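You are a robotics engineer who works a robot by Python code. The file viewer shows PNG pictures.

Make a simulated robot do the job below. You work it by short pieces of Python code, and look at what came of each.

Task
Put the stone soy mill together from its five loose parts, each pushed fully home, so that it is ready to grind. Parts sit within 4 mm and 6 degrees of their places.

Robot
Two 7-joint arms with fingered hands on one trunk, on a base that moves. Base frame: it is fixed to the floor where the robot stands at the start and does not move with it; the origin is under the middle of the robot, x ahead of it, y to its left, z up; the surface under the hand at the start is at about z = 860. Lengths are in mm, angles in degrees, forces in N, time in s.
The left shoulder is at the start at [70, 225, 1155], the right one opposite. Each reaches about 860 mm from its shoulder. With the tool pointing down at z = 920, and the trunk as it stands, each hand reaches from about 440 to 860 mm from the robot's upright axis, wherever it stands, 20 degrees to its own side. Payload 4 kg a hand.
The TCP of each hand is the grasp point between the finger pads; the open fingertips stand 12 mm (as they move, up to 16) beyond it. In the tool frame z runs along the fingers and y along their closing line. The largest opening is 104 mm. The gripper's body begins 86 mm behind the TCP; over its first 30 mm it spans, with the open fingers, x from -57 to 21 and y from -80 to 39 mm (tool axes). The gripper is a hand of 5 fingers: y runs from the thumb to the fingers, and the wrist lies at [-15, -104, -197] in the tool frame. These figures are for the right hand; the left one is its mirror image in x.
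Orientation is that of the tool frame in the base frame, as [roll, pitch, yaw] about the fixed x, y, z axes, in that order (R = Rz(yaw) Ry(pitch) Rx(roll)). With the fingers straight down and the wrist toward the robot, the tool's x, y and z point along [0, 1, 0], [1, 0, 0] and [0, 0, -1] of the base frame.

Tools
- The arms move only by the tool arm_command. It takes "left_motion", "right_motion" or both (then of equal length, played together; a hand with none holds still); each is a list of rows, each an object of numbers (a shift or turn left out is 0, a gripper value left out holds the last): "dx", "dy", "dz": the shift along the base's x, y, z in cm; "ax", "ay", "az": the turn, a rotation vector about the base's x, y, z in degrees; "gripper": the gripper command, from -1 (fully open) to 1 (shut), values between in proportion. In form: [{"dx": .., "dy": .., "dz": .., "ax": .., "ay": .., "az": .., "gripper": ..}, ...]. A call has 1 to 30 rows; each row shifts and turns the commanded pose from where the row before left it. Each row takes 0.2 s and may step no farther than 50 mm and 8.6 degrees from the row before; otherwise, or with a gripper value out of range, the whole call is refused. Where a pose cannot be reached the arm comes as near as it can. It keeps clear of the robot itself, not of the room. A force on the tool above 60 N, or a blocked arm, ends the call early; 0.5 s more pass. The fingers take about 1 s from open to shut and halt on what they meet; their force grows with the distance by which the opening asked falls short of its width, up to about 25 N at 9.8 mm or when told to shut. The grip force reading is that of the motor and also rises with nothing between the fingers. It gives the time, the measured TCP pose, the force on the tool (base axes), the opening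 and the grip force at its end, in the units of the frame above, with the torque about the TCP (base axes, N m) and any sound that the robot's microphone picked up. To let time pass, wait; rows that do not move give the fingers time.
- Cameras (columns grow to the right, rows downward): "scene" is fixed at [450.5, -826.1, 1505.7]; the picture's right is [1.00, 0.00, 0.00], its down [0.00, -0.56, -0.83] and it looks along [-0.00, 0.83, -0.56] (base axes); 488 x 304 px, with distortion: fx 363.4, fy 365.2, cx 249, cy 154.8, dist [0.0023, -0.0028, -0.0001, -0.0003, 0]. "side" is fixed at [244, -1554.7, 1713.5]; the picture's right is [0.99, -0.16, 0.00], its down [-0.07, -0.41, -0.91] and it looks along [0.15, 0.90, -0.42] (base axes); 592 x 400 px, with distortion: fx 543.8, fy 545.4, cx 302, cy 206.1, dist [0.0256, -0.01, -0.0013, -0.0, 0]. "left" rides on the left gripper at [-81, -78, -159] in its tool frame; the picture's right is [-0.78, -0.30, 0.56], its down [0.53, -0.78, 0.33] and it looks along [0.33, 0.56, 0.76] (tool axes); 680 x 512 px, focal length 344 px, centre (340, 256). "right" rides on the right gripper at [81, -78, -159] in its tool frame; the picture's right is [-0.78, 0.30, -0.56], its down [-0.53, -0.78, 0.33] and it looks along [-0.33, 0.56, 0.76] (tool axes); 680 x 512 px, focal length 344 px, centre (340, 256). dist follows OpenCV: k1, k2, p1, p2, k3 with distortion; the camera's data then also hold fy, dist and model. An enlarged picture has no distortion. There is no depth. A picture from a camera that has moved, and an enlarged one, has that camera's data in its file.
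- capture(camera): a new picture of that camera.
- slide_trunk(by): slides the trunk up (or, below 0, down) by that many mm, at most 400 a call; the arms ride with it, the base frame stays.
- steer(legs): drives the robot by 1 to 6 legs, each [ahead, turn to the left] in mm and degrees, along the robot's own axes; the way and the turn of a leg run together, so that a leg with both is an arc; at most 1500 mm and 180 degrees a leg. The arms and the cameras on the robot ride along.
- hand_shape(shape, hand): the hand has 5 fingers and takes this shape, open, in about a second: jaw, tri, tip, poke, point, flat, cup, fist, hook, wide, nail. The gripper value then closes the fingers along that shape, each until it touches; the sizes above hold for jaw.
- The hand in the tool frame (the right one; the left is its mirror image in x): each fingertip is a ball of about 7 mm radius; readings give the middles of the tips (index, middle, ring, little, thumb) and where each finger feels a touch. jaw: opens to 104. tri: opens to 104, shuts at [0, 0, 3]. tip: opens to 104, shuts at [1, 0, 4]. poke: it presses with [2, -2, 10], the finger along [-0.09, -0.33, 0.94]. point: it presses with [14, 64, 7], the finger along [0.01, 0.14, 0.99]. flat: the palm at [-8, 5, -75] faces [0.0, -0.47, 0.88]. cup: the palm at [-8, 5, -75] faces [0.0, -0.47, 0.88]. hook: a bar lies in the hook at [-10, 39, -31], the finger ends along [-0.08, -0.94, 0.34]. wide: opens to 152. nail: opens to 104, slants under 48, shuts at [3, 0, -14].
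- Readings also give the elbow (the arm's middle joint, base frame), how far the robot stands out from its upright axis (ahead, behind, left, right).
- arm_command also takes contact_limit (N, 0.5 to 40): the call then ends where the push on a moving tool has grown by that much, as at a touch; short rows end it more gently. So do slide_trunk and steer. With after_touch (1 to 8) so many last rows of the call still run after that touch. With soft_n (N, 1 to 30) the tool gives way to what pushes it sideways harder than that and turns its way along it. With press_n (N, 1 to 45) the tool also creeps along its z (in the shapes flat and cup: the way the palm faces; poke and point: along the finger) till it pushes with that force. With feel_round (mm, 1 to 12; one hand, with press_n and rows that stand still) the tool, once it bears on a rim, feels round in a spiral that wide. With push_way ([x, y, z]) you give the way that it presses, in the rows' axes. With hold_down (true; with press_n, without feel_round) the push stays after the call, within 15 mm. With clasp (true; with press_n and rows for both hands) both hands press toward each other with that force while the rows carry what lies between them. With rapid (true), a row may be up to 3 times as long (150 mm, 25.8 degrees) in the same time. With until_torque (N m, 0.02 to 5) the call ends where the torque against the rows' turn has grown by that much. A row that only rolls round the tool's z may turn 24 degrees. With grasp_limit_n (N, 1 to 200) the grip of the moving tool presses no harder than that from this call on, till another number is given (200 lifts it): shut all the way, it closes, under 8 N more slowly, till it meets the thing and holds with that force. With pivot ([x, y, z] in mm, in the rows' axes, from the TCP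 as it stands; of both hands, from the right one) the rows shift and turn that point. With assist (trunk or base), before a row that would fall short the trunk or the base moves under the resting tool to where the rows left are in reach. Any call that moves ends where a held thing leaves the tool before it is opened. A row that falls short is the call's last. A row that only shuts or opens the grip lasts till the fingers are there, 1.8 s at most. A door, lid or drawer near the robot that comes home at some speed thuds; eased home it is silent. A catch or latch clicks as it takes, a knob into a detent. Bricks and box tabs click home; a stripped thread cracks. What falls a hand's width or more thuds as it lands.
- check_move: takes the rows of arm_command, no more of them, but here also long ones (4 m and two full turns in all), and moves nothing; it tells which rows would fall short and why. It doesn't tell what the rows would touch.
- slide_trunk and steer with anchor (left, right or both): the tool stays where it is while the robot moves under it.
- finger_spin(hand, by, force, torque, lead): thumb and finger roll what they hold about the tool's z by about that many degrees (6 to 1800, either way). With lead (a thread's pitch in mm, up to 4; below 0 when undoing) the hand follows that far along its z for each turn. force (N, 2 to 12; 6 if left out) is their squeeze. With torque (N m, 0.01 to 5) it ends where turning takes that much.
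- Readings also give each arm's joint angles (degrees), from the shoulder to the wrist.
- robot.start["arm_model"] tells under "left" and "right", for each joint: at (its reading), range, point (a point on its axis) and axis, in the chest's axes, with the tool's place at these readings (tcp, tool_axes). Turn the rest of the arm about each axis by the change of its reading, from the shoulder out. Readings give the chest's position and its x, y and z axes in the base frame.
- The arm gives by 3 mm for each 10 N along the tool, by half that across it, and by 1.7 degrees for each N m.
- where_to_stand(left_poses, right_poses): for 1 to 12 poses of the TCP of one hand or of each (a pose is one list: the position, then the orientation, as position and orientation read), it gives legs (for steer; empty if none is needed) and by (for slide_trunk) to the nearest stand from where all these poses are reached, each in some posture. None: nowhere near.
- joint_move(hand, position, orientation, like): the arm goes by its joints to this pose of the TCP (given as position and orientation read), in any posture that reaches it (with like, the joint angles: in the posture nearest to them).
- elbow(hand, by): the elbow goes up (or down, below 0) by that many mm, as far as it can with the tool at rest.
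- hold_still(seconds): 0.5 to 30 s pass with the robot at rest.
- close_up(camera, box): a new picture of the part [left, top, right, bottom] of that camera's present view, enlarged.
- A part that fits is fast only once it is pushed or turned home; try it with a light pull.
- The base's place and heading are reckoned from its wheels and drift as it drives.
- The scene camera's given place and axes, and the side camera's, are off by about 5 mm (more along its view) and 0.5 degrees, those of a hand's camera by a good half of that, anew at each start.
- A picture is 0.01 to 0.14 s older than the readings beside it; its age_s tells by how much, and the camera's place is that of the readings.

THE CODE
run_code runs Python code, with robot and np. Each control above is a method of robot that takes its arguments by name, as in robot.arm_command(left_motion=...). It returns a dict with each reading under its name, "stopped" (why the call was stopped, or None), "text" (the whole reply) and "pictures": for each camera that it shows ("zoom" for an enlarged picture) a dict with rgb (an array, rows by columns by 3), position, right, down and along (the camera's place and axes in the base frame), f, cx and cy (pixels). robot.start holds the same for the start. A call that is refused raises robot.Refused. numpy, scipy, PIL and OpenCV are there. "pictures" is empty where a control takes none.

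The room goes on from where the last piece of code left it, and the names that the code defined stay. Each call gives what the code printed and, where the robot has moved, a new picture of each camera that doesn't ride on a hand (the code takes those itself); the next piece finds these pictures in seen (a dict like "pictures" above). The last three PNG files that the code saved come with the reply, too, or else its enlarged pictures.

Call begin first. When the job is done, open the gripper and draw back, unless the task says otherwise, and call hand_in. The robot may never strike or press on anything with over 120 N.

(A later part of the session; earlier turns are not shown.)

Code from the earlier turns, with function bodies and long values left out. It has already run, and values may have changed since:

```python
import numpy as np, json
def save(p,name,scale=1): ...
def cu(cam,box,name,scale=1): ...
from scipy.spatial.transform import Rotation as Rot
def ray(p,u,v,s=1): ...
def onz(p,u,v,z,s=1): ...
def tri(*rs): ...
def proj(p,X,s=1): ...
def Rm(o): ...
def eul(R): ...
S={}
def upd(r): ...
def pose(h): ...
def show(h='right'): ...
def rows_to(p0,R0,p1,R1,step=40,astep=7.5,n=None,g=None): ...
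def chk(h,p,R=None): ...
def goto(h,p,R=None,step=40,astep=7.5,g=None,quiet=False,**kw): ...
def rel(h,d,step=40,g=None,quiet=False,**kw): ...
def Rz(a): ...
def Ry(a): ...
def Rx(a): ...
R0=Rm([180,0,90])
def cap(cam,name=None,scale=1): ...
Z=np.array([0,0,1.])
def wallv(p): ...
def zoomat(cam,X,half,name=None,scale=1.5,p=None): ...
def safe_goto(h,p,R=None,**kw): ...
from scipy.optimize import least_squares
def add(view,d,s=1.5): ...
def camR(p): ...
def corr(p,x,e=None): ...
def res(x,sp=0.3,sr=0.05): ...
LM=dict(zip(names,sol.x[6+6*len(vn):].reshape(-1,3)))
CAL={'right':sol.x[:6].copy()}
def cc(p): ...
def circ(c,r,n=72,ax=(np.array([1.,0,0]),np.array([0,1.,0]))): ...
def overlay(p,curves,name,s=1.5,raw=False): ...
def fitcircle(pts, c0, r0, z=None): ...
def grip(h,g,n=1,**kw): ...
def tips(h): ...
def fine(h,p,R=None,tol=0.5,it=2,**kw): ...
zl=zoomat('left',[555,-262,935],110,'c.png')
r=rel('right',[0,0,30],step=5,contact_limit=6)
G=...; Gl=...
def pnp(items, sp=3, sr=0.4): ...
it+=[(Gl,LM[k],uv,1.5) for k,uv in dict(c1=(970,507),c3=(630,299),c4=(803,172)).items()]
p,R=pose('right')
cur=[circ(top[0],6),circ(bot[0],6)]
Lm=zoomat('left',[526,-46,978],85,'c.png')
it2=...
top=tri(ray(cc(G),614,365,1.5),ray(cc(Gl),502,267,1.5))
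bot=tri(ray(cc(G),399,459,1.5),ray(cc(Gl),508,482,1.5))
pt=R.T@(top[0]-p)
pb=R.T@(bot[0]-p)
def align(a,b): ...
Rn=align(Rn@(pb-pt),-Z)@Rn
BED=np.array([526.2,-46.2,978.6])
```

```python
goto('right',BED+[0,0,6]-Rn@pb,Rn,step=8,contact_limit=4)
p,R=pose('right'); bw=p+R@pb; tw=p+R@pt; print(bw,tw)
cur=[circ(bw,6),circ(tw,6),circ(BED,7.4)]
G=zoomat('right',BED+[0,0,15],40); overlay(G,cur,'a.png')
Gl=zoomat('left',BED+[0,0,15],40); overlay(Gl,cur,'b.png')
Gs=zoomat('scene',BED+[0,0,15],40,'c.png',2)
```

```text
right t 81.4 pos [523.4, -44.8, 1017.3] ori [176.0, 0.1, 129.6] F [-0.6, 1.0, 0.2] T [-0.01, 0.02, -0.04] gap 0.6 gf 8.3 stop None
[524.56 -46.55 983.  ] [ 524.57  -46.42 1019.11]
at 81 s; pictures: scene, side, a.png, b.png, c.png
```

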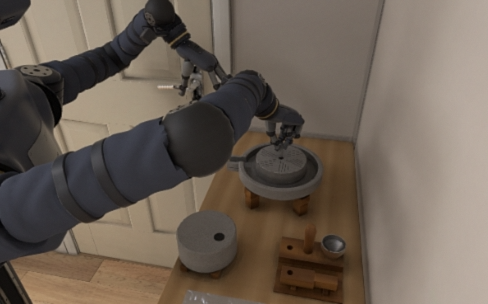

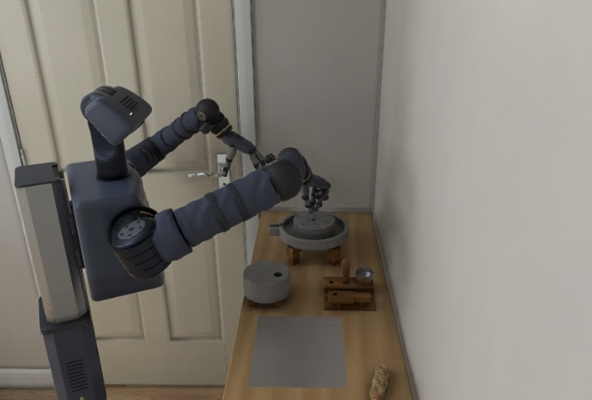

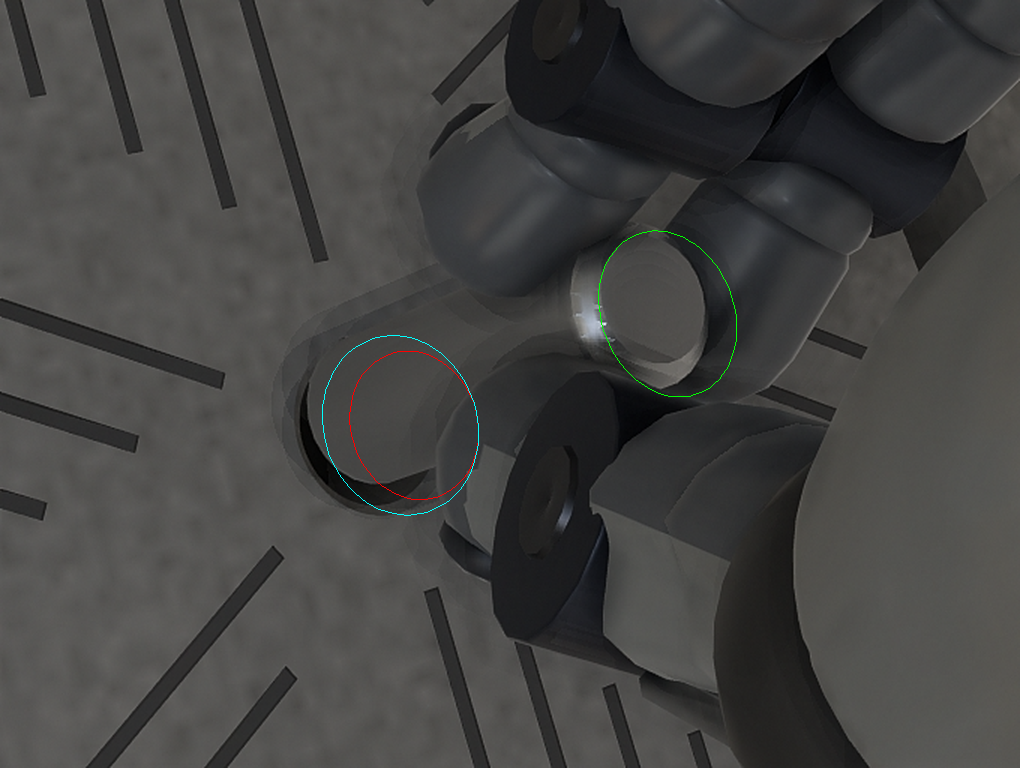

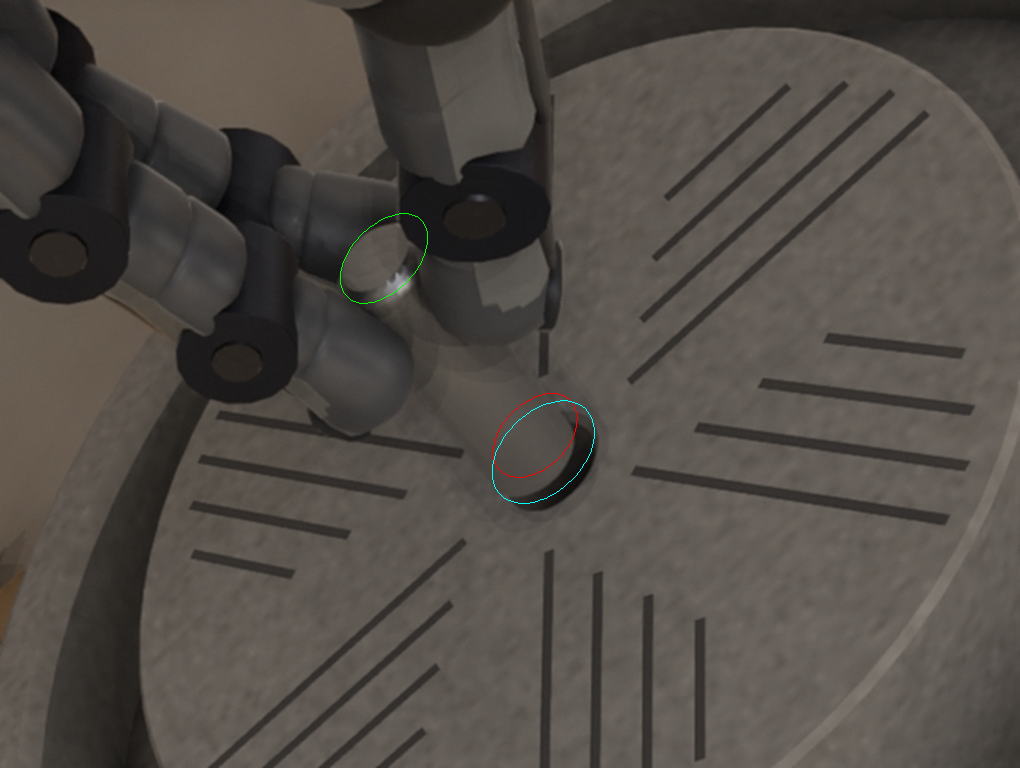

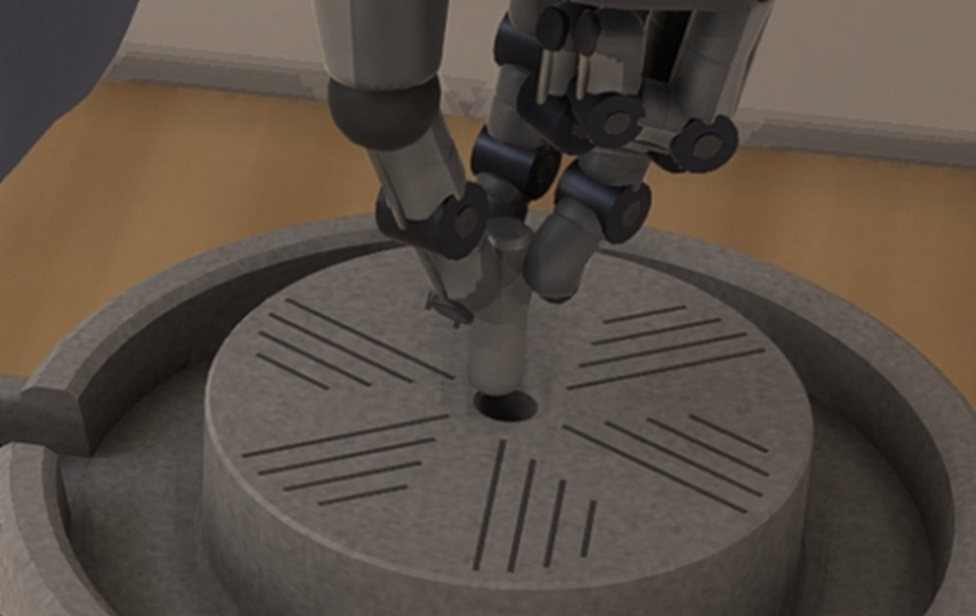

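```python
def shiftcam(p,X,uv,s=1.5):
    # translate the camera so that X projects at uv
    q=dict(cc(p)); o,d=ray(q,*uv,s); X=np.array(X,float)
    foot=o+d*np.dot(X-o,d); q['position']=np.array(q['position'])+(X-foot); q['cam']='fixed'; return q
g1=shiftcam(G,BED,(366,425)); g2=shiftcam(Gl,BED,(549,464)); g3=shiftcam(Gs,BED,(505,405),2)
b=tri(ray(g1,373,408,1.5),ray(g2,532,440,1.5),ray(g3,497,379,2)); t=tri(ray(g1,640,307,1.5),ray(g2,382,260,1.5),ray(g3,508,237,2))
print(b,t,b[0]-BED,t[0]-b[0])
```

```text
(array([524. , -45.7, 985. ]), [0.8, 0.7, 0.2]) (array([ 524.5,  -46.4, 1021.2]), [0.3, 0.1, 0.3]) [-2.2  0.5  6.4] [ 0.5 -0.7 36.2]
at 81 s; pictures: none, as the robot has not moved
```

```python
p0,_=pose('right')
rel('right',[2.2,-0.5,-2],step=3)
r=rel('right',[0,0,-14],step=2,contact_limit=3)
print(pose('right')[0]-p0, S['right_touch'])
Gl=zoomat('left',BED+[0,0,15],40,'b.png')
Gs=zoomat('scene',BED+[0,0,15],40,'c.png',2)
```

```text
right t 82.1 pos [525.4, -45.9, 1018.0] ori [176.0, 0.1, 129.6] F [0.8, -0.6, -0.9] T [0.0, 0.01, -0.01] gap 0.6 gf 7.7 stop None
right t 83.8 pos [525.5, -45.6, 1004.6] ori [176.0, 0.1, 129.6] F [-0.2, -0.3, -0.7] T [-0.03, -0.03, -0.01] gap 0.6 gf 9.1 stop None
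[  2.1  -0.8 -12.7] [[5.4, 2.9, 4.0], [-4.3, 2.7, 4.2], None, None, [0.8, -6.3, 3.0]]
at 84 s; pictures: scene, side, b.png, c.png
```

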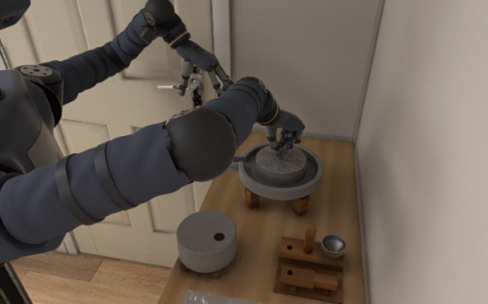

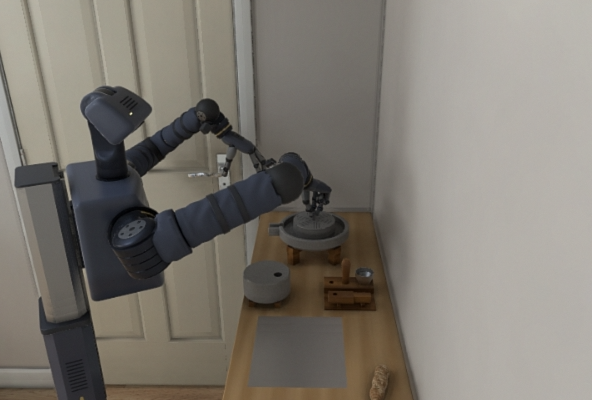

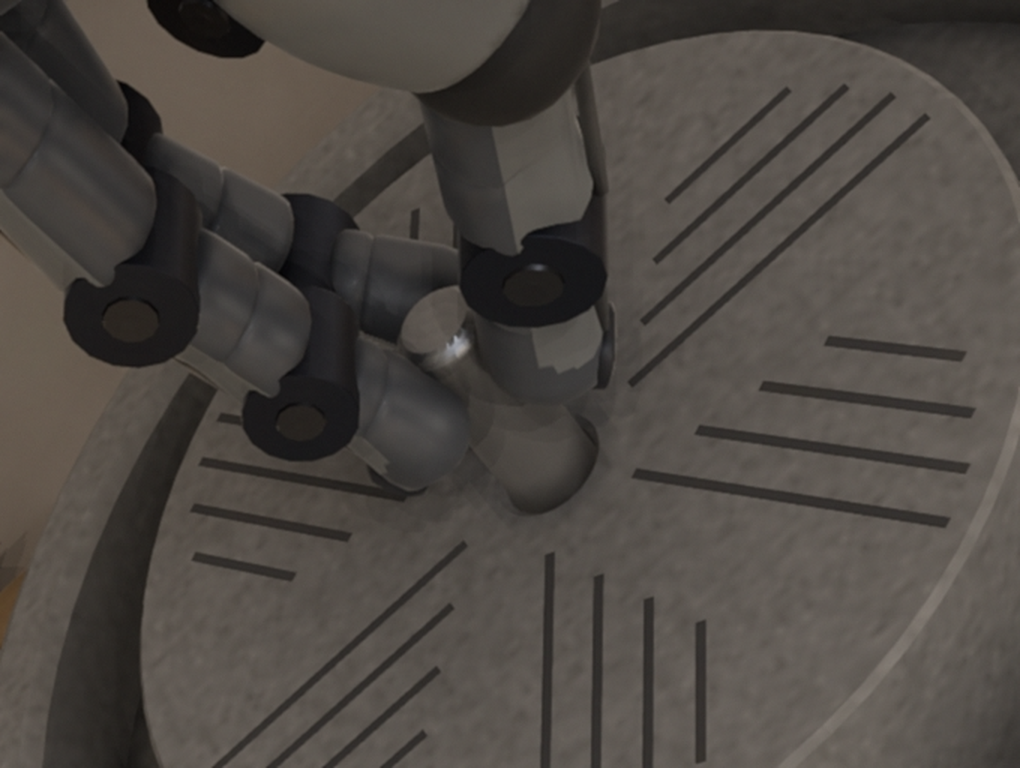

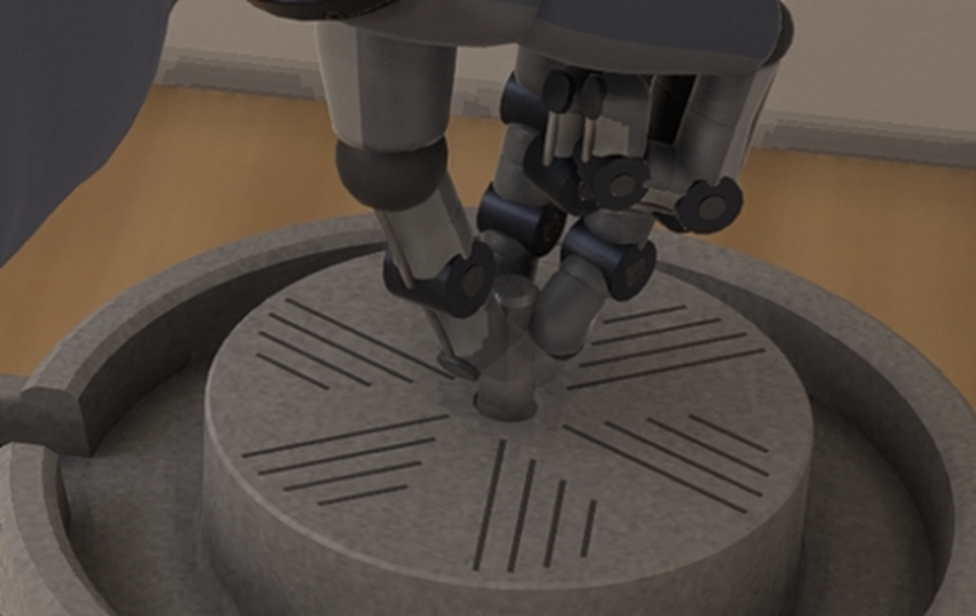

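```python
for i in range(4):
    r=rel('right',[0,0,-3],step=1.5,contact_limit=6)
    if r['stopped'] or pose('right')[0][2]<993: break
print(r['text'])
Gl=zoomat('left',BED+[0,0,15],40,'b.png')
Gs=zoomat('scene',BED+[0,0,15],40,'c.png',2)
```

```text
right t 84.5 pos [524.9, -45.8, 1001.0] ori [175.8, 0.0, 129.6] F [2.5, 0.0, 0.1] T [-0.03, -0.03, 0.0] gap 0.6 gf 8.6 stop None
right t 85.4 pos [524.5, -45.2, 998.1] ori [175.9, 0.1, 129.7] F [1.0, 0.0, 0.3] T [0.04, -0.01, -0.03] gap 1.6 gf 8.3 stop None
right t 86.1 pos [525.7, -45.4, 995.0] ori [175.9, 0.1, 129.7] F [0.4, 0.0, -0.1] T [0.01, -0.03, 0.02] gap 1.6 gf 8.5 stop None
right t 87.0 pos [524.9, -44.3, 993.6] ori [175.8, 0.1, 129.7] F [1.0, -0.2, 3.3] T [0.0, -0.02, 0.01] gap 1.4 gf 11.8 stop None
time_s: 87.0
left_position: [318.1, 57.7, 1101.7]
left_orientation: [180.0, 0.1, 75.2]
left_contact_force: [-0.2, 0.0, 0.4]
left_ft_torque: [-0.03, -0.01, 0.01]
left_finger_gap: 103.6
left_finger_force: 0.0
left_shape: jaw
left_fingertips: [[-6.1, 58.5, 2.9], [10.9, 58.9, 3.9], [27.4, 59.8, -0.6], [42.8, 56.8, -19.2], [0.1, -59.0, 2.6]]
left_joint angles: [73.5, 63.5, -40.5, 123.2, 86.8, -89.5, 24.6]
left_elbow: [21.7, 266.2, 1124.0]
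right_position: [524.9, -44.3, 993.6]
right_orientation: [175.8, 0.1, 129.7]
right_contact_force: [1.0, -0.2, 3.3]
right_ft_torque: [0.0, -0.02, 0.01]
right_finger_gap: 1.4
right_finger_force: 11.8
right_shape: tri
right_fingertips: [[9.6, 4.3, 4.0], [-8.8, 6.2, 2.6], [-24.7, -5.0, -66.9], [-36.8, -6.5, -71.3], [-0.9, -11.7, 2.1]]
right_touch: [[6.5, 1.4, 4.2], [-4.7, 2.6, 3.9], -, -, [0.9, -5.5, 2.8]]
right_joint angles: [109.1, 8.3, -112.2, 81.8, 75.3, -48.7, 61.6]
right_elbow: [385.6, -426.7, 1258.3]
right joints allow a turn about the tool's z of: [80.0, -90.0]
trunk travel left (down, up): [-652.0, 288.0]
robot x, y, heading: [-54.1, -290.7, 16.1]
stands out: [670.0, 270.0, 593.0, 327.0]
chest position: [-50.9, -291.6, 1157.2]
chest axes: [[0.9604, 0.2786, 0.0002], [-0.2786, 0.9604, 0.0], [-0.0002, -0.0001, 1.0]]
stops so far: 2
at 87 s; pictures: scene, side, b.png, c.png
```

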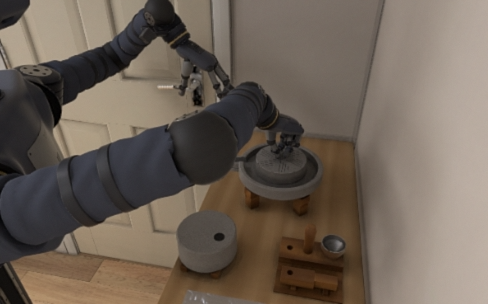

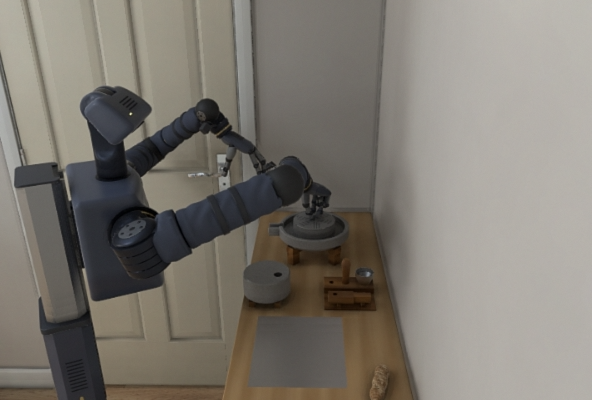

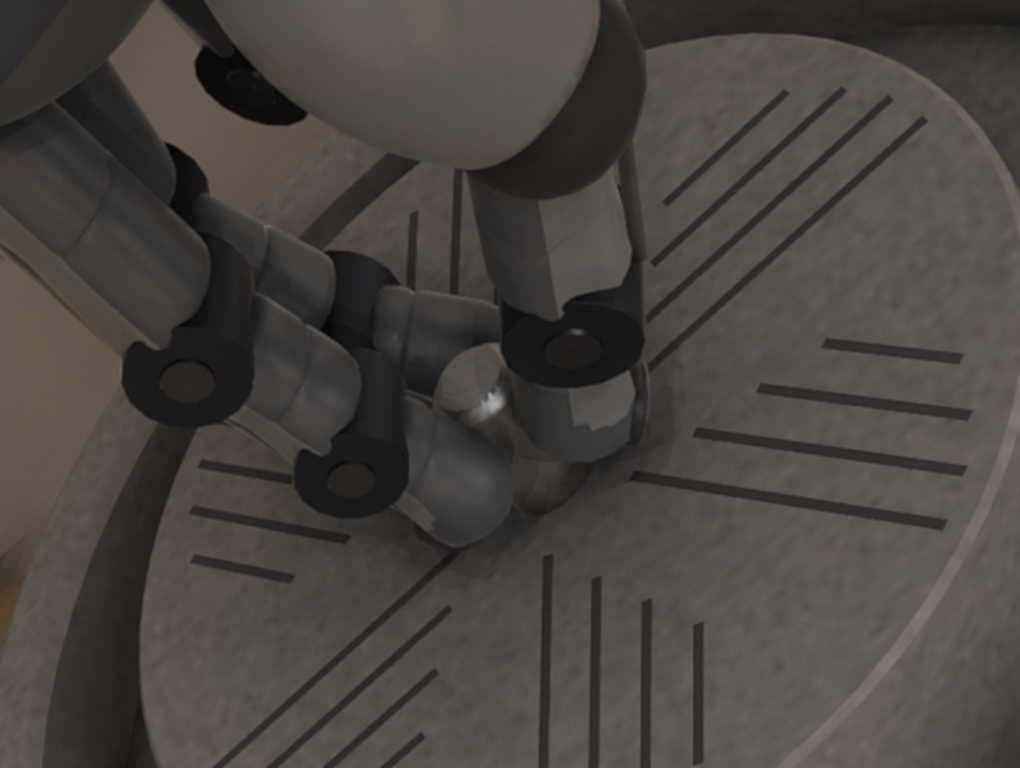

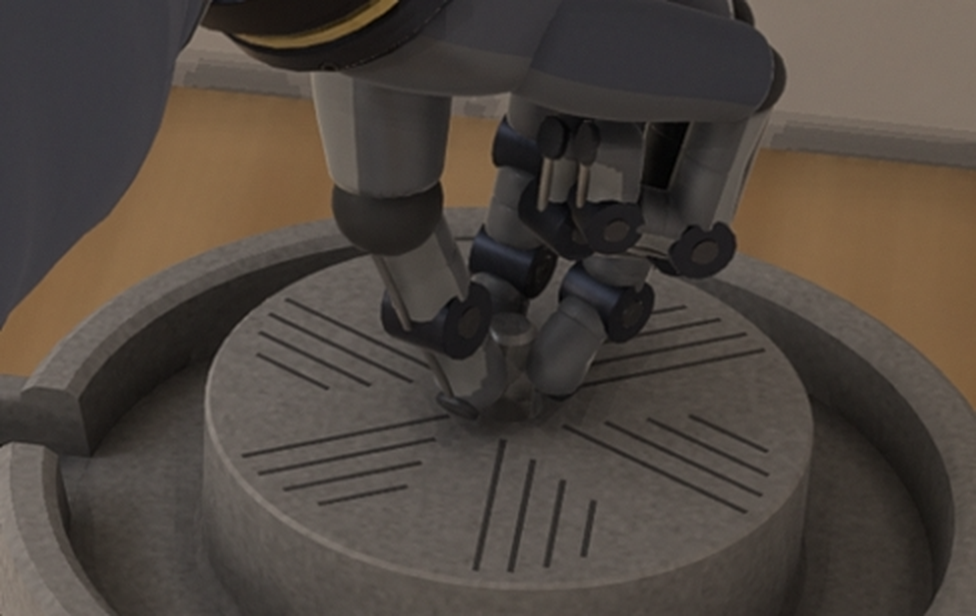

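```python
grip('right',0.4,n=2)
rel('right',[0,0,50],step=12)
G=zoomat('right',BED+[0,0,10],45); Gl=zoomat('left',BED+[0,0,10],40)
cur=[circ(BED+[0,0,17],6),circ(BED,7.4)]
overlay(G,cur,'a.png'); overlay(Gl,cur,'b.png')
Gs0=zoomat('side',BED+[0,0,10],40,'c.png',2)
r=upd(robot.hand_shape(shape='poke',hand='right')); print(r['right_fingertips'])
```

```text
right t 91.0 pos [525.0, -45.0, 1042.4] ori [175.9, 0.1, 129.7] F [-0.3, 0.0, 0.3] T [-0.03, 0.04, 0.04] gap 30.5 gf 0.0 stop None
[[1.1, 5.8, 5.5], [-8.8, -4.6, -41.5], [-24.8, -6.5, -53.1], [-38.3, -7.8, -57.3], [11.4, -0.3, -36.6]]
at 93 s; pictures: scene, side, a.png, b.png, c.png
```

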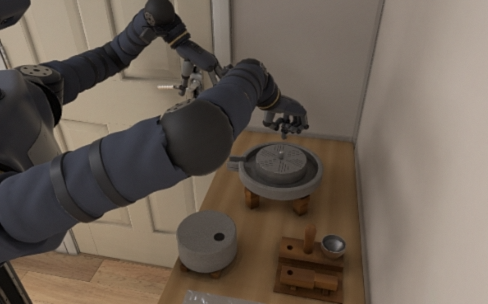

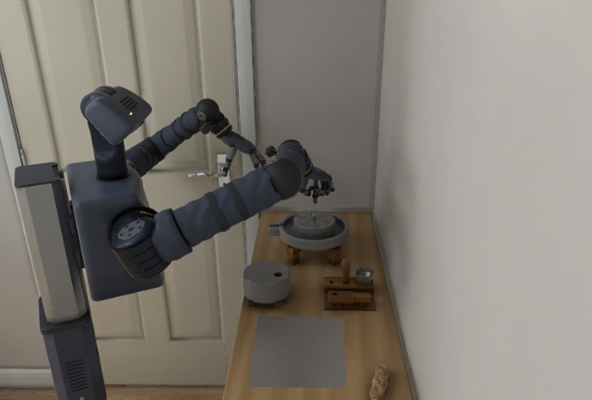

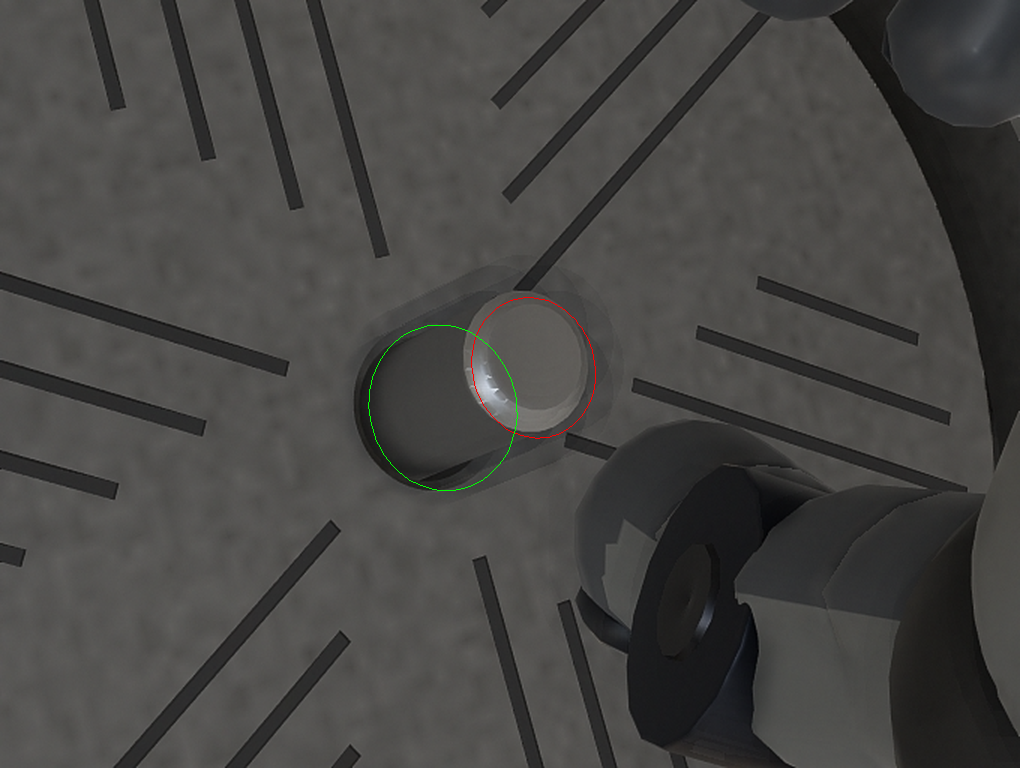

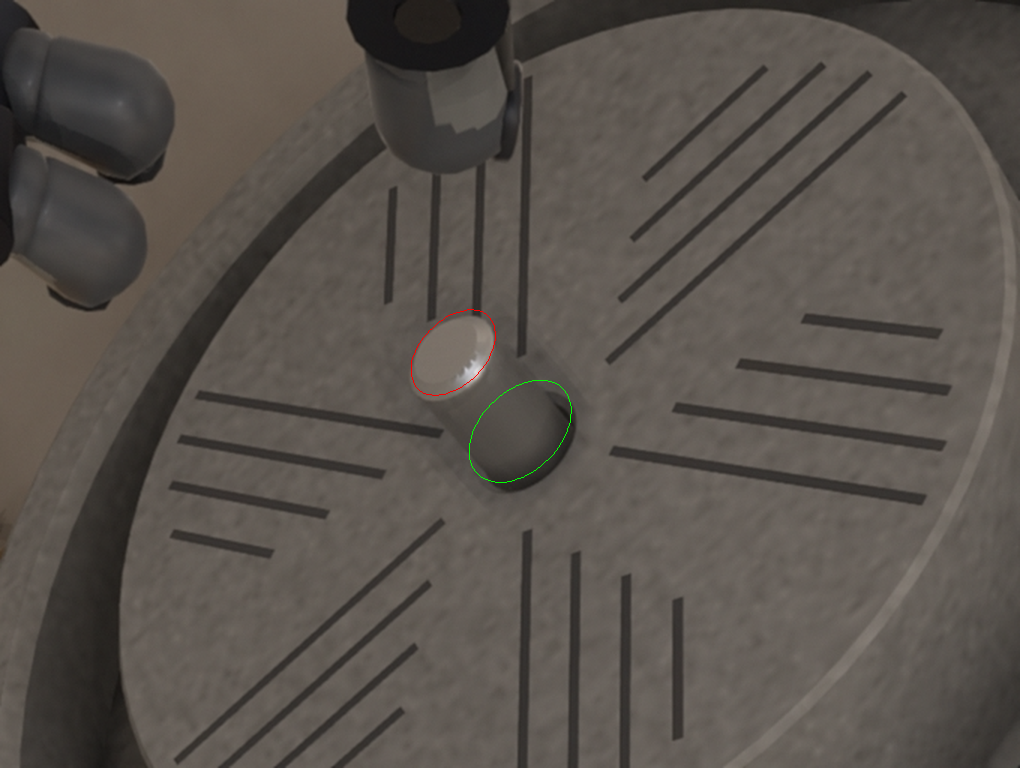

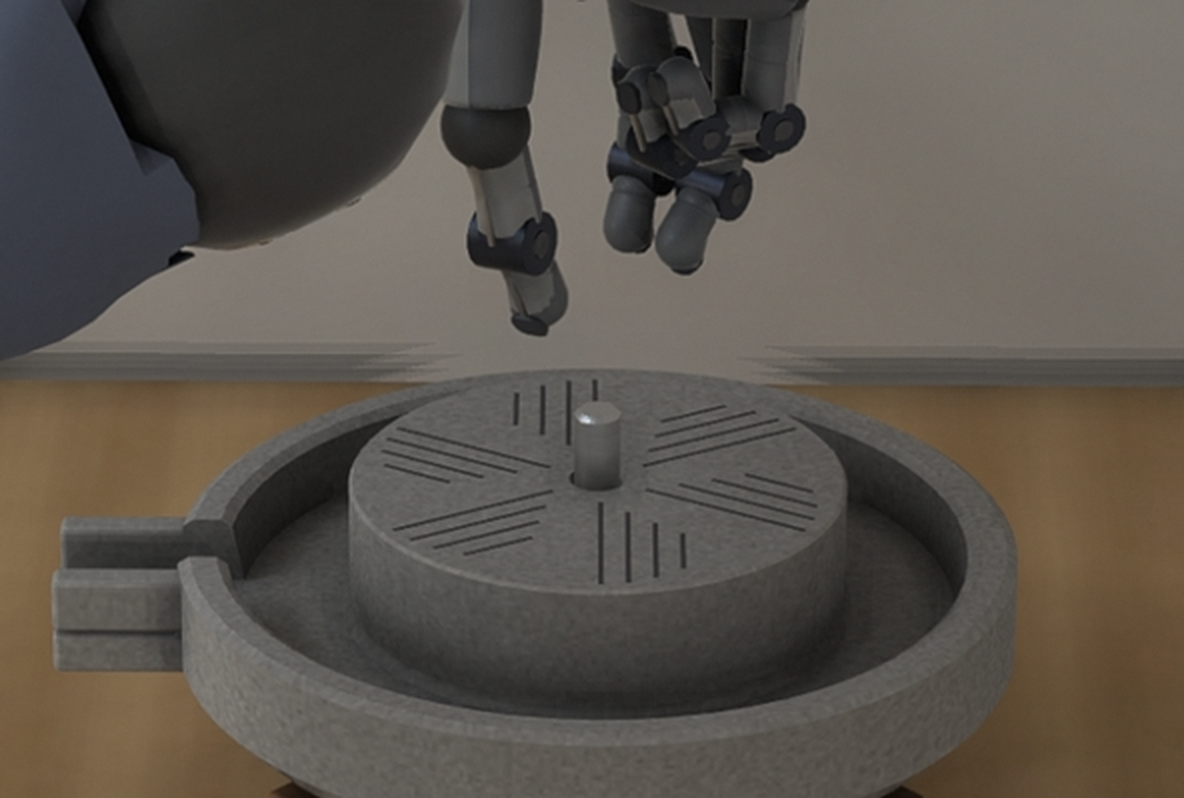

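```python
r=upd(robot.hold_still(seconds=0.6)); ft=np.array(r['right_fingertips'][0]); print(ft)
Rq=Rz(40)@R0
tgt=BED+[0.5,0.3,19.5+7+8]-Rq@ft
goto('right',tgt,Rq,step=10); fine('right',tgt,Rq,tol=1.0,it=1)
print(tips('right')[0])
r=rel('right',[0,0,-14],step=2,contact_limit=3); print(tips('right')[0],S.get('right_touch'))
r=upd(robot.arm_command(right_motion=[{}]*10,press_n=18,push_way=[0,0,-1])); print(r['text']); print(tips('right')[0])
Gs1=zoomat('side',BED+[0,0,10],40,'c.png',2)
```

```text
[2.3 0.8 2.8]
right t 94.2 pos [527.7, -47.8, 1016.6] ori [-179.9, 0.1, 130.1] F [-0.2, 0.2, 0.1] T [-0.04, 0.0, 0.0] gap 0.0 gf 0.1 stop None
right t 94.2 pos [527.7, -47.8, 1016.6] ori [-179.9, 0.1, 130.1] F [-0.2, 0.2, 0.1] T [-0.04, 0.0, 0.0] gap 0.0 gf 0.1 stop None
[ 526.83  -45.53 1013.79]
right t 95.9 pos [526.6, -48.6, 1009.6] ori [180.0, -0.1, 130.1] F [-0.1, -0.1, 1.4] T [-0.01, 0.02, -0.04] gap 0.0 gf 0.0 stop stopped in row 6 (right hand): the force on the tool changed by as much as was asked; the commanded pose now lies on the row's line, as far along as the tool got
[ 525.73  -46.32 1006.8 ] [[5.2, 4.1, 11.5], None, None, None, None]
time_s: 98.0
left_position: [316.7, 57.9, 1100.2]
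left_orientation: [179.9, 0.1, 75.2]
left_contact_force: [-0.1, 0.7, -0.6]
left_mean force: [-0.15, 0.08, 0.07]
left_ft_torque: [-0.01, -0.02, -0.01]
left_finger_gap: 103.6
left_finger_force: 0.2
left_shape: jaw
left_fingertips: [[-6.1, 58.5, 2.9], [10.9, 58.9, 3.9], [27.4, 59.8, -0.6], [42.8, 56.8, -19.2], [0.1, -59.0, 2.6]]
left_joint angles: [73.5, 63.5, -40.6, 123.2, 86.7, -89.5, 24.6]
left_elbow: [21.7, 266.2, 1124.0]
right_position: [527.9, -49.1, 1008.2]
right_orientation: [179.1, -0.3, 130.1]
right_contact_force: [1.5, 0.3, 18.5]
right_mean force: [1.99, 0.55, 14.85]
right_ft_torque: [0.08, 0.01, -0.01]
right_finger_gap: 0.0
right_finger_force: 0.0
right_shape: poke
right_fingertips: [[2.3, 0.3, 3.1], [-9.0, -3.3, -47.3], [-25.1, -7.0, -54.5], [-37.1, -8.1, -60.9], [5.6, -3.4, -41.0]]
right_touch: [[5.1, 2.6, 10.0], -, -, -, -]
right_joint angles: [108.9, 8.1, -109.5, 77.9, 82.1, -51.8, 53.6]
right_elbow: [388.2, -425.5, 1256.2]
right joints allow a turn about the tool's z of: [80.0, -80.0]
trunk travel left (down, up): [-652.0, 288.0]
robot x, y, heading: [-54.1, -290.7, 16.1]
stands out: [672.0, 270.0, 593.0, 327.0]
chest position: [-52.2, -291.0, 1157.9]
chest axes: [[0.9604, 0.2787, 0.0019], [-0.2787, 0.9604, 0.0002], [-0.0017, -0.0008, 1.0]]
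stops so far: 2
[ 526.67  -47.1  1005.12]
at 98 s; pictures: scene, side, c.png
```

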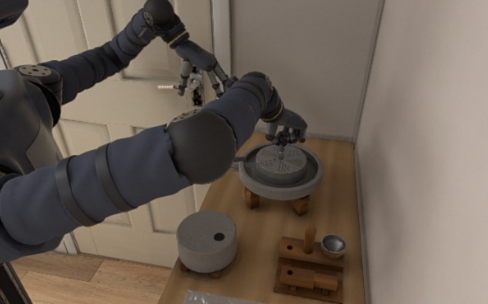

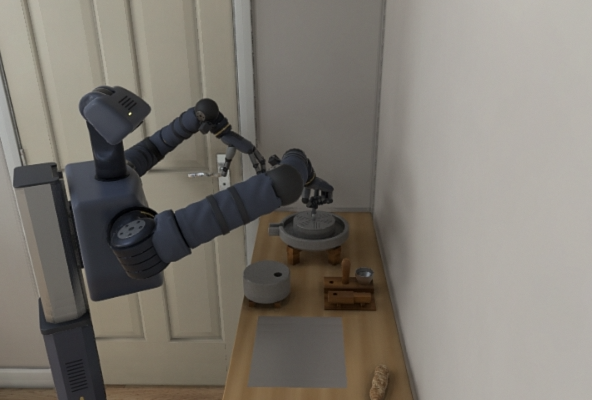

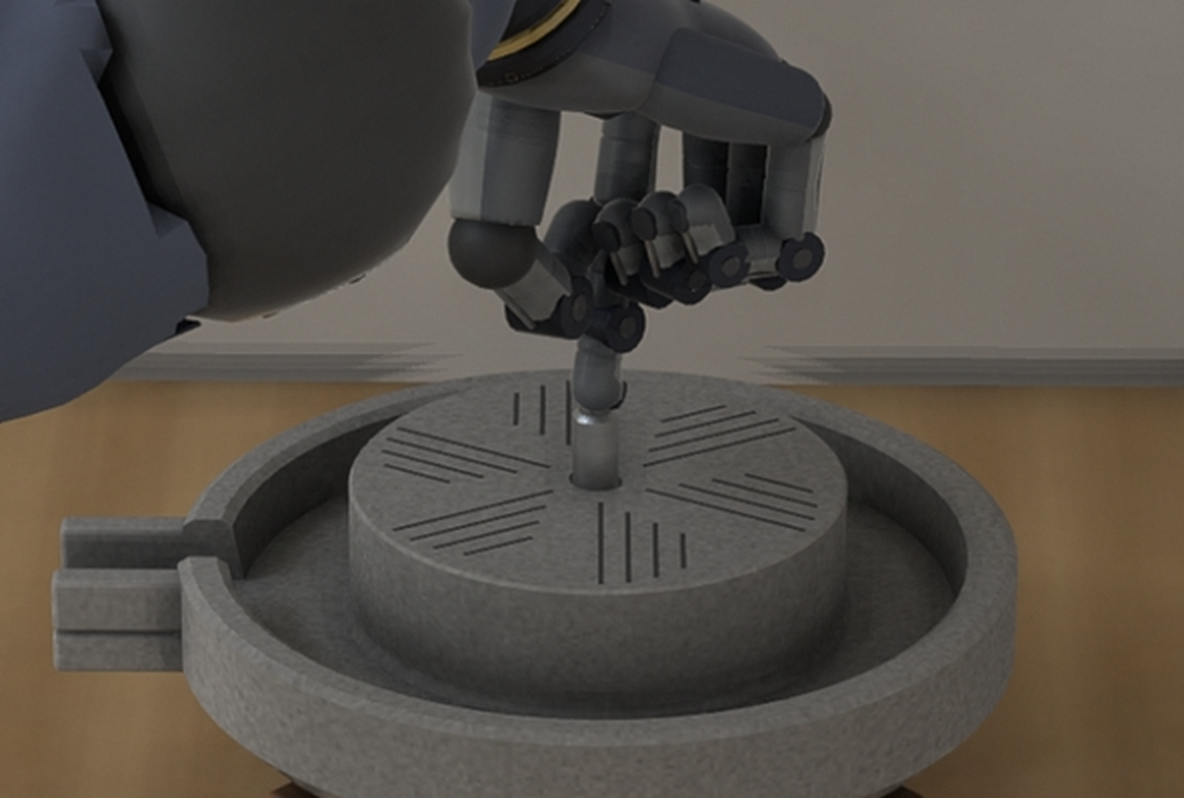

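```python
rel('right',[0,0,70],step=15)
safe_goto('right',[440,-250,1100],Rz(20)@R0)
r=upd(robot.hand_shape(shape='wide',hand='right')); r=upd(robot.hold_still(seconds=0.5)); print(r['right_fingertips'],r['right_finger_gap'])
ST=np.array([356,-266,925.])
safe_goto('right',[330,-320,1100],Rz(25)@R0)
H1=zoomat('right',ST,110,'a.png')
safe_goto('right',[340,-380,1080],Rz(-30)@R0)
H2=zoomat('right',ST,110,'b.png')
H3=zoomat('left',ST,110,'c.png')
```

```text
right t 99.6 pos [527.3, -48.7, 1066.5] ori [179.6, -0.1, 130.2] F [0.4, 0.0, 0.3] T [-0.02, -0.03, 0.03] gap 0.0 gf 0.1 stop None
right t 101.3 pos [440.3, -250.3, 1100.7] ori [-179.7, -0.3, 110.2] F [0.7, -0.5, 0.5] T [-0.02, -0.02, 0.0] gap 0.0 gf 0.0 stop None
  elbow [333.3, -610.3, 1331.7] joints [131.1, 37.9, -109.0, 119.6, 85.2, -71.5, 78.6]
[[5.9, 82.4, -15.1], [-10.7, 82.7, -13.7], [-27.8, 83.0, -16.2], [-45.3, 76.4, -36.2], [0.3, -83.3, -15.0]] 151.7
right t 104.0 pos [329.7, -321.8, 1099.4] ori [179.5, 0.0, 114.7] F [-0.3, -0.1, -0.7] T [0.03, -0.01, -0.02] gap 151.7 gf 0.1 stop None
  elbow [286.9, -686.6, 1322.1] joints [140.8, 51.9, -104.6, 143.6, 91.9, -75.9, 83.7]
right t 106.0 pos [339.7, -378.3, 1080.7] ori [-179.7, 0.3, 59.7] F [-0.7, 0.4, 0.5] T [-0.04, -0.01, 0.03] gap 151.7 gf 0.1 stop None
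  elbow [283.1, -632.8, 1369.4] joints [145.7, 39.8, -114.5, 140.8, 102.2, -95.9, 134.4]
at 106 s; pictures: scene, side, a.png, b.png, c.png
```

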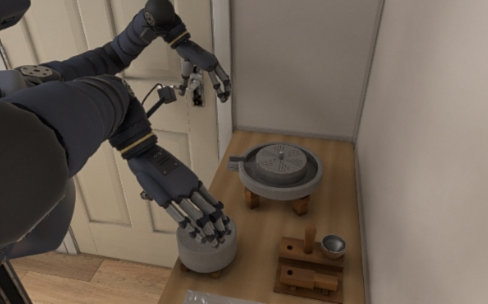

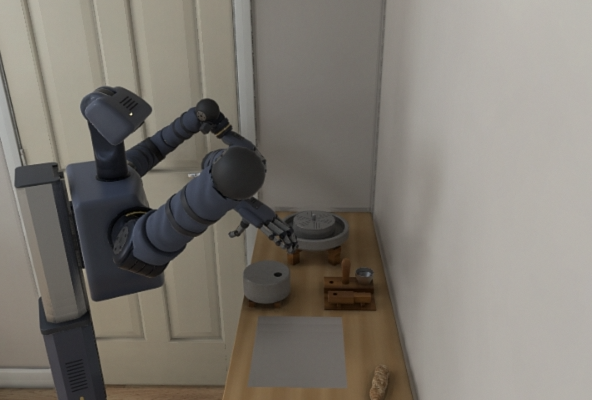

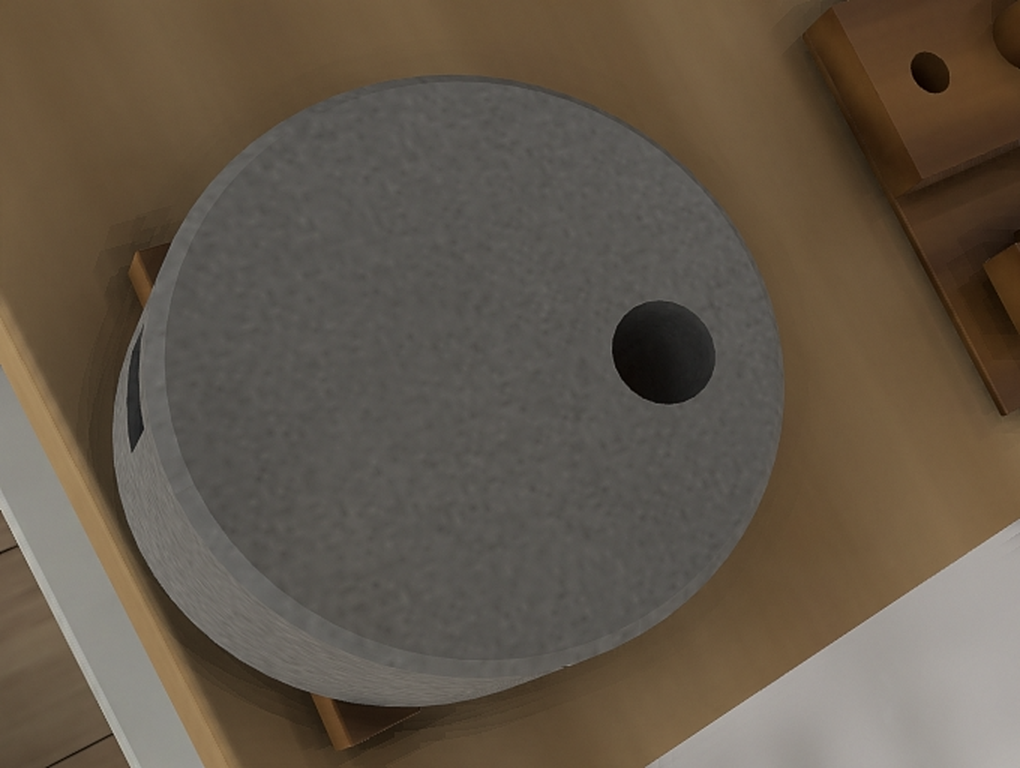

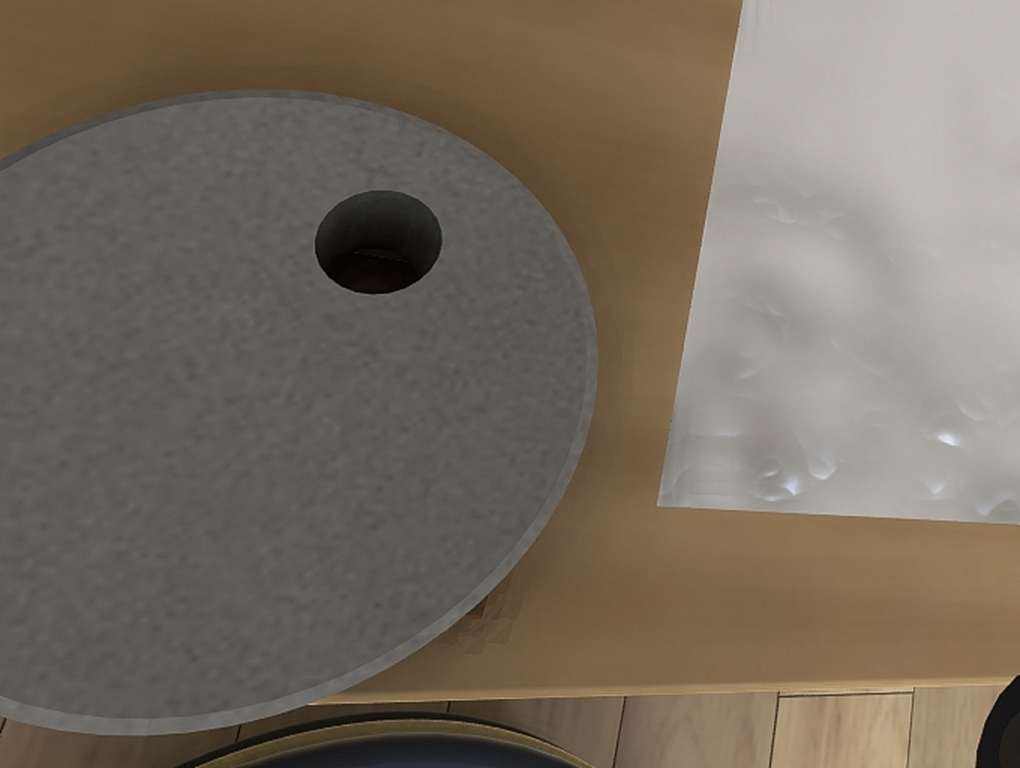

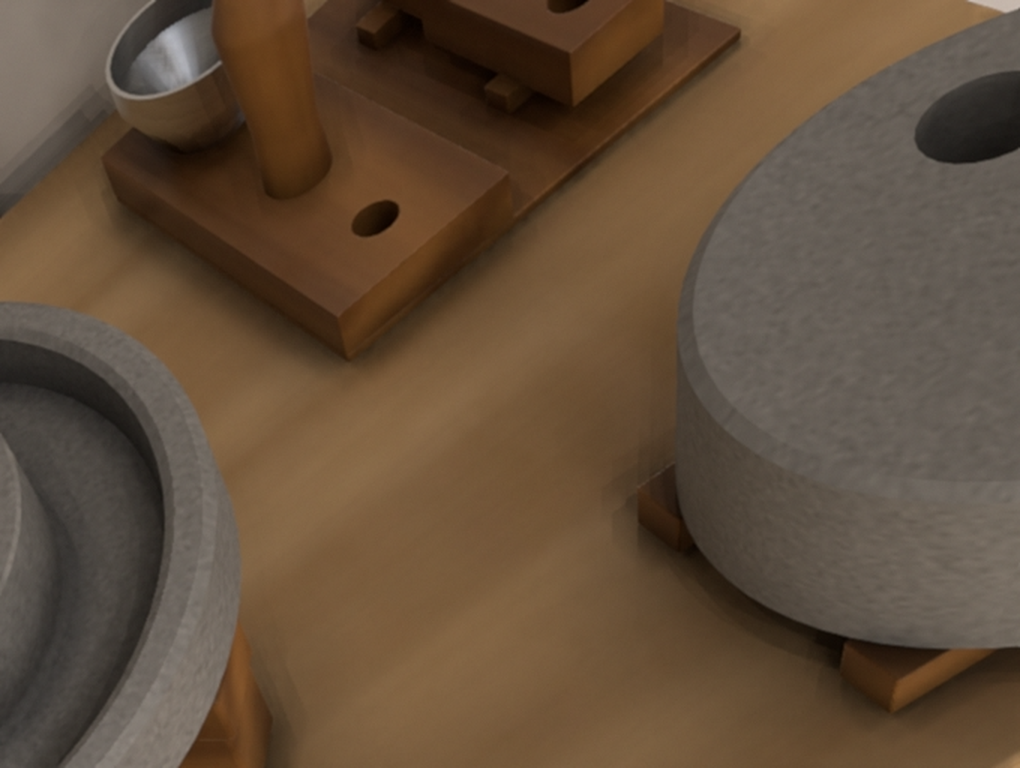

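```python
print('feed',tri(ray(cc(H1),663,352,1.5),ray(cc(H2),378,242,1.5)))
print('feedc',fitcircle([(H1,[(612,348),(715,356),(660,301),(668,404)]),(H2,[(315,244),(442,240),(382,190),(375,294)]),(H3,[(916,137),(960,163),(1005,72)])],[384,-280,937],11))
print('outer',fitcircle([(H1,[(783,380),(455,75),(141,380),(490,677),(700,181),(676,612),(250,587)]),(H2,[(598,365),(260,90),(140,735),(500,587),(520,184)]),(H3,[(678,330),(850,93)])],[356,-266,935],64))
print('inner',fitcircle([(H1,[(164,370),(490,660),(455,83)]),(H2,[(586,370),(260,97),(140,718)]),(H3,[(694,320)])],[356,-266,937],61))
cur=[circ([356,-263,935],64),circ([356,-263,874],64)]
overlay(H1,cur,'a.png');overlay(H3,cur,'b.png')
```

```text
feed (array([ 385.3, -281.8,  933.4]), [0.3, 0.3])
feedc (array([ 385.37, -282.08,   11.91,  933.81]), array([ 0.36, -0.31,  0.28, -0.28, -0.44,  0.48, -0.01,  0.01,  0.25, -0.23, -0.11]))
outer (array([ 355.77, -262.65,   65.34,  930.49]), array([-0.29,  0.31,  0.6 , -0.39,  0.23,  0.15, -0.88,  0.45, -0.14, -0.51,  0.92,  0.02, -0.01, -0.48]))
inner (array([ 355.99, -262.72,   62.32,  933.55]), array([ 0.39, -0.21,  0.04,  0.26, -0.04, -0.33, -0.11]))
at 106 s; pictures: a.png, b.png
```

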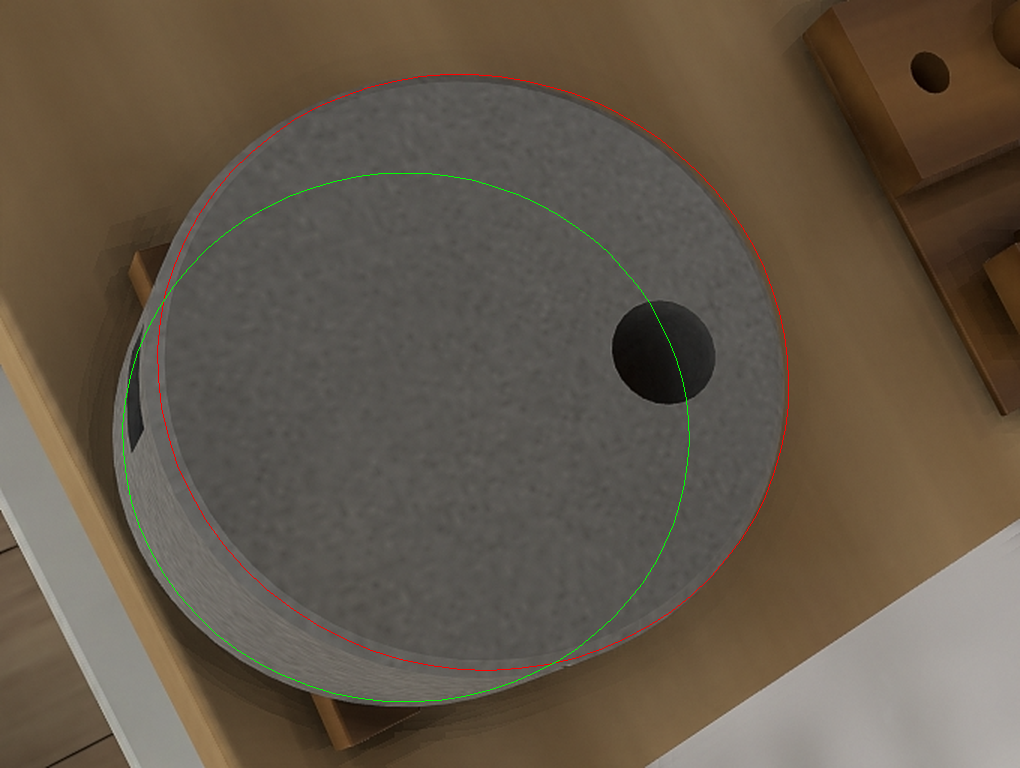

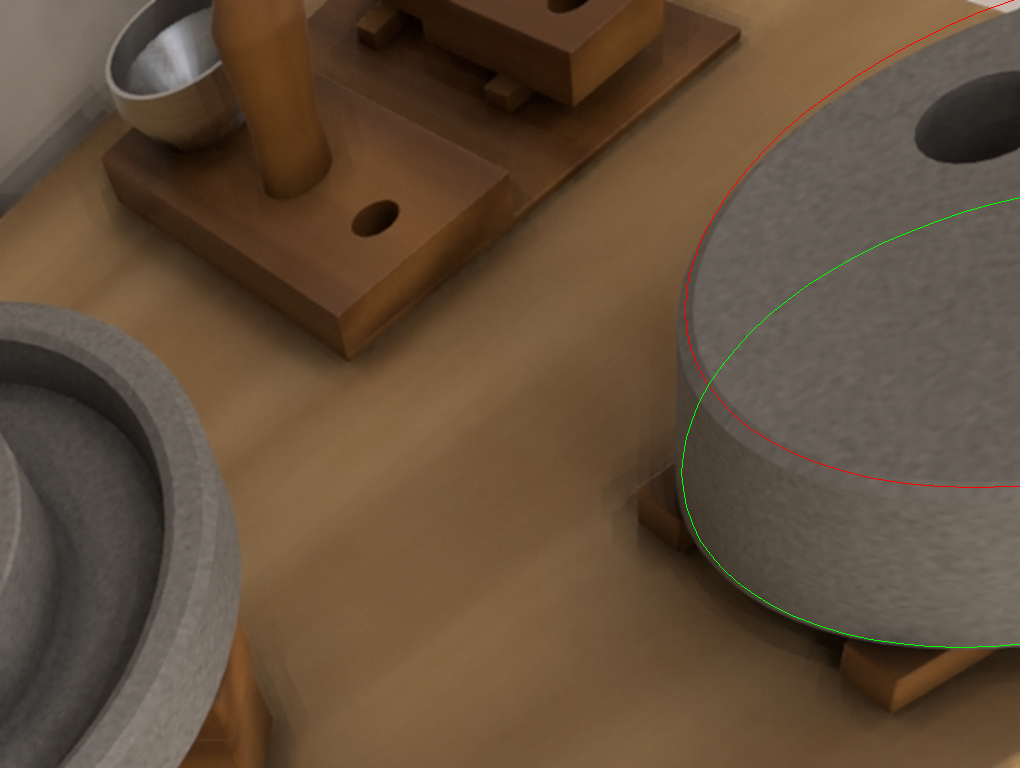

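```python
ST=np.array([355.9,-262.7,933.6])
Rs=Rz(-10)@R0
off=np.array([-5,0,0.])
tg=ST-Rs@off
safe_goto('right',tg+[0,0,50],Rs)
for g in (-0.7,-1):
    grip('right',g,n=3); print(g,S['right_fingertips'],S['right_finger_gap'])
    zoomat('side',tg+[0,0,70],150,'a%d.png'%(g*-10),2)
```

```text
right t 107.4 pos [357.7, -257.4, 983.8] ori [-179.9, 0.1, 80.2] F [-0.9, -0.9, 0.4] T [-0.02, -0.01, 0.01] gap 151.7 gf 0.0 stop None
  elbow [350.1, -501.7, 1342.3] joints [127.2, 18.8, -117.4, 133.0, 80.5, -82.6, 136.0]
-0.7 [[5.9, 70.7, -5.1], [-10.8, 70.9, -4.7], [-28.0, 71.7, -7.5], [-43.0, 68.7, -27.6], [-0.3, -71.6, -6.5]] 129.3
-1 [[6.5, 82.8, -14.5], [-11.7, 82.8, -12.8], [-28.0, 84.6, -16.9], [-45.0, 76.8, -35.8], [0.2, -83.4, -15.0]] 151.9
at 110 s; pictures: scene, side, a7.png, a10.png
```

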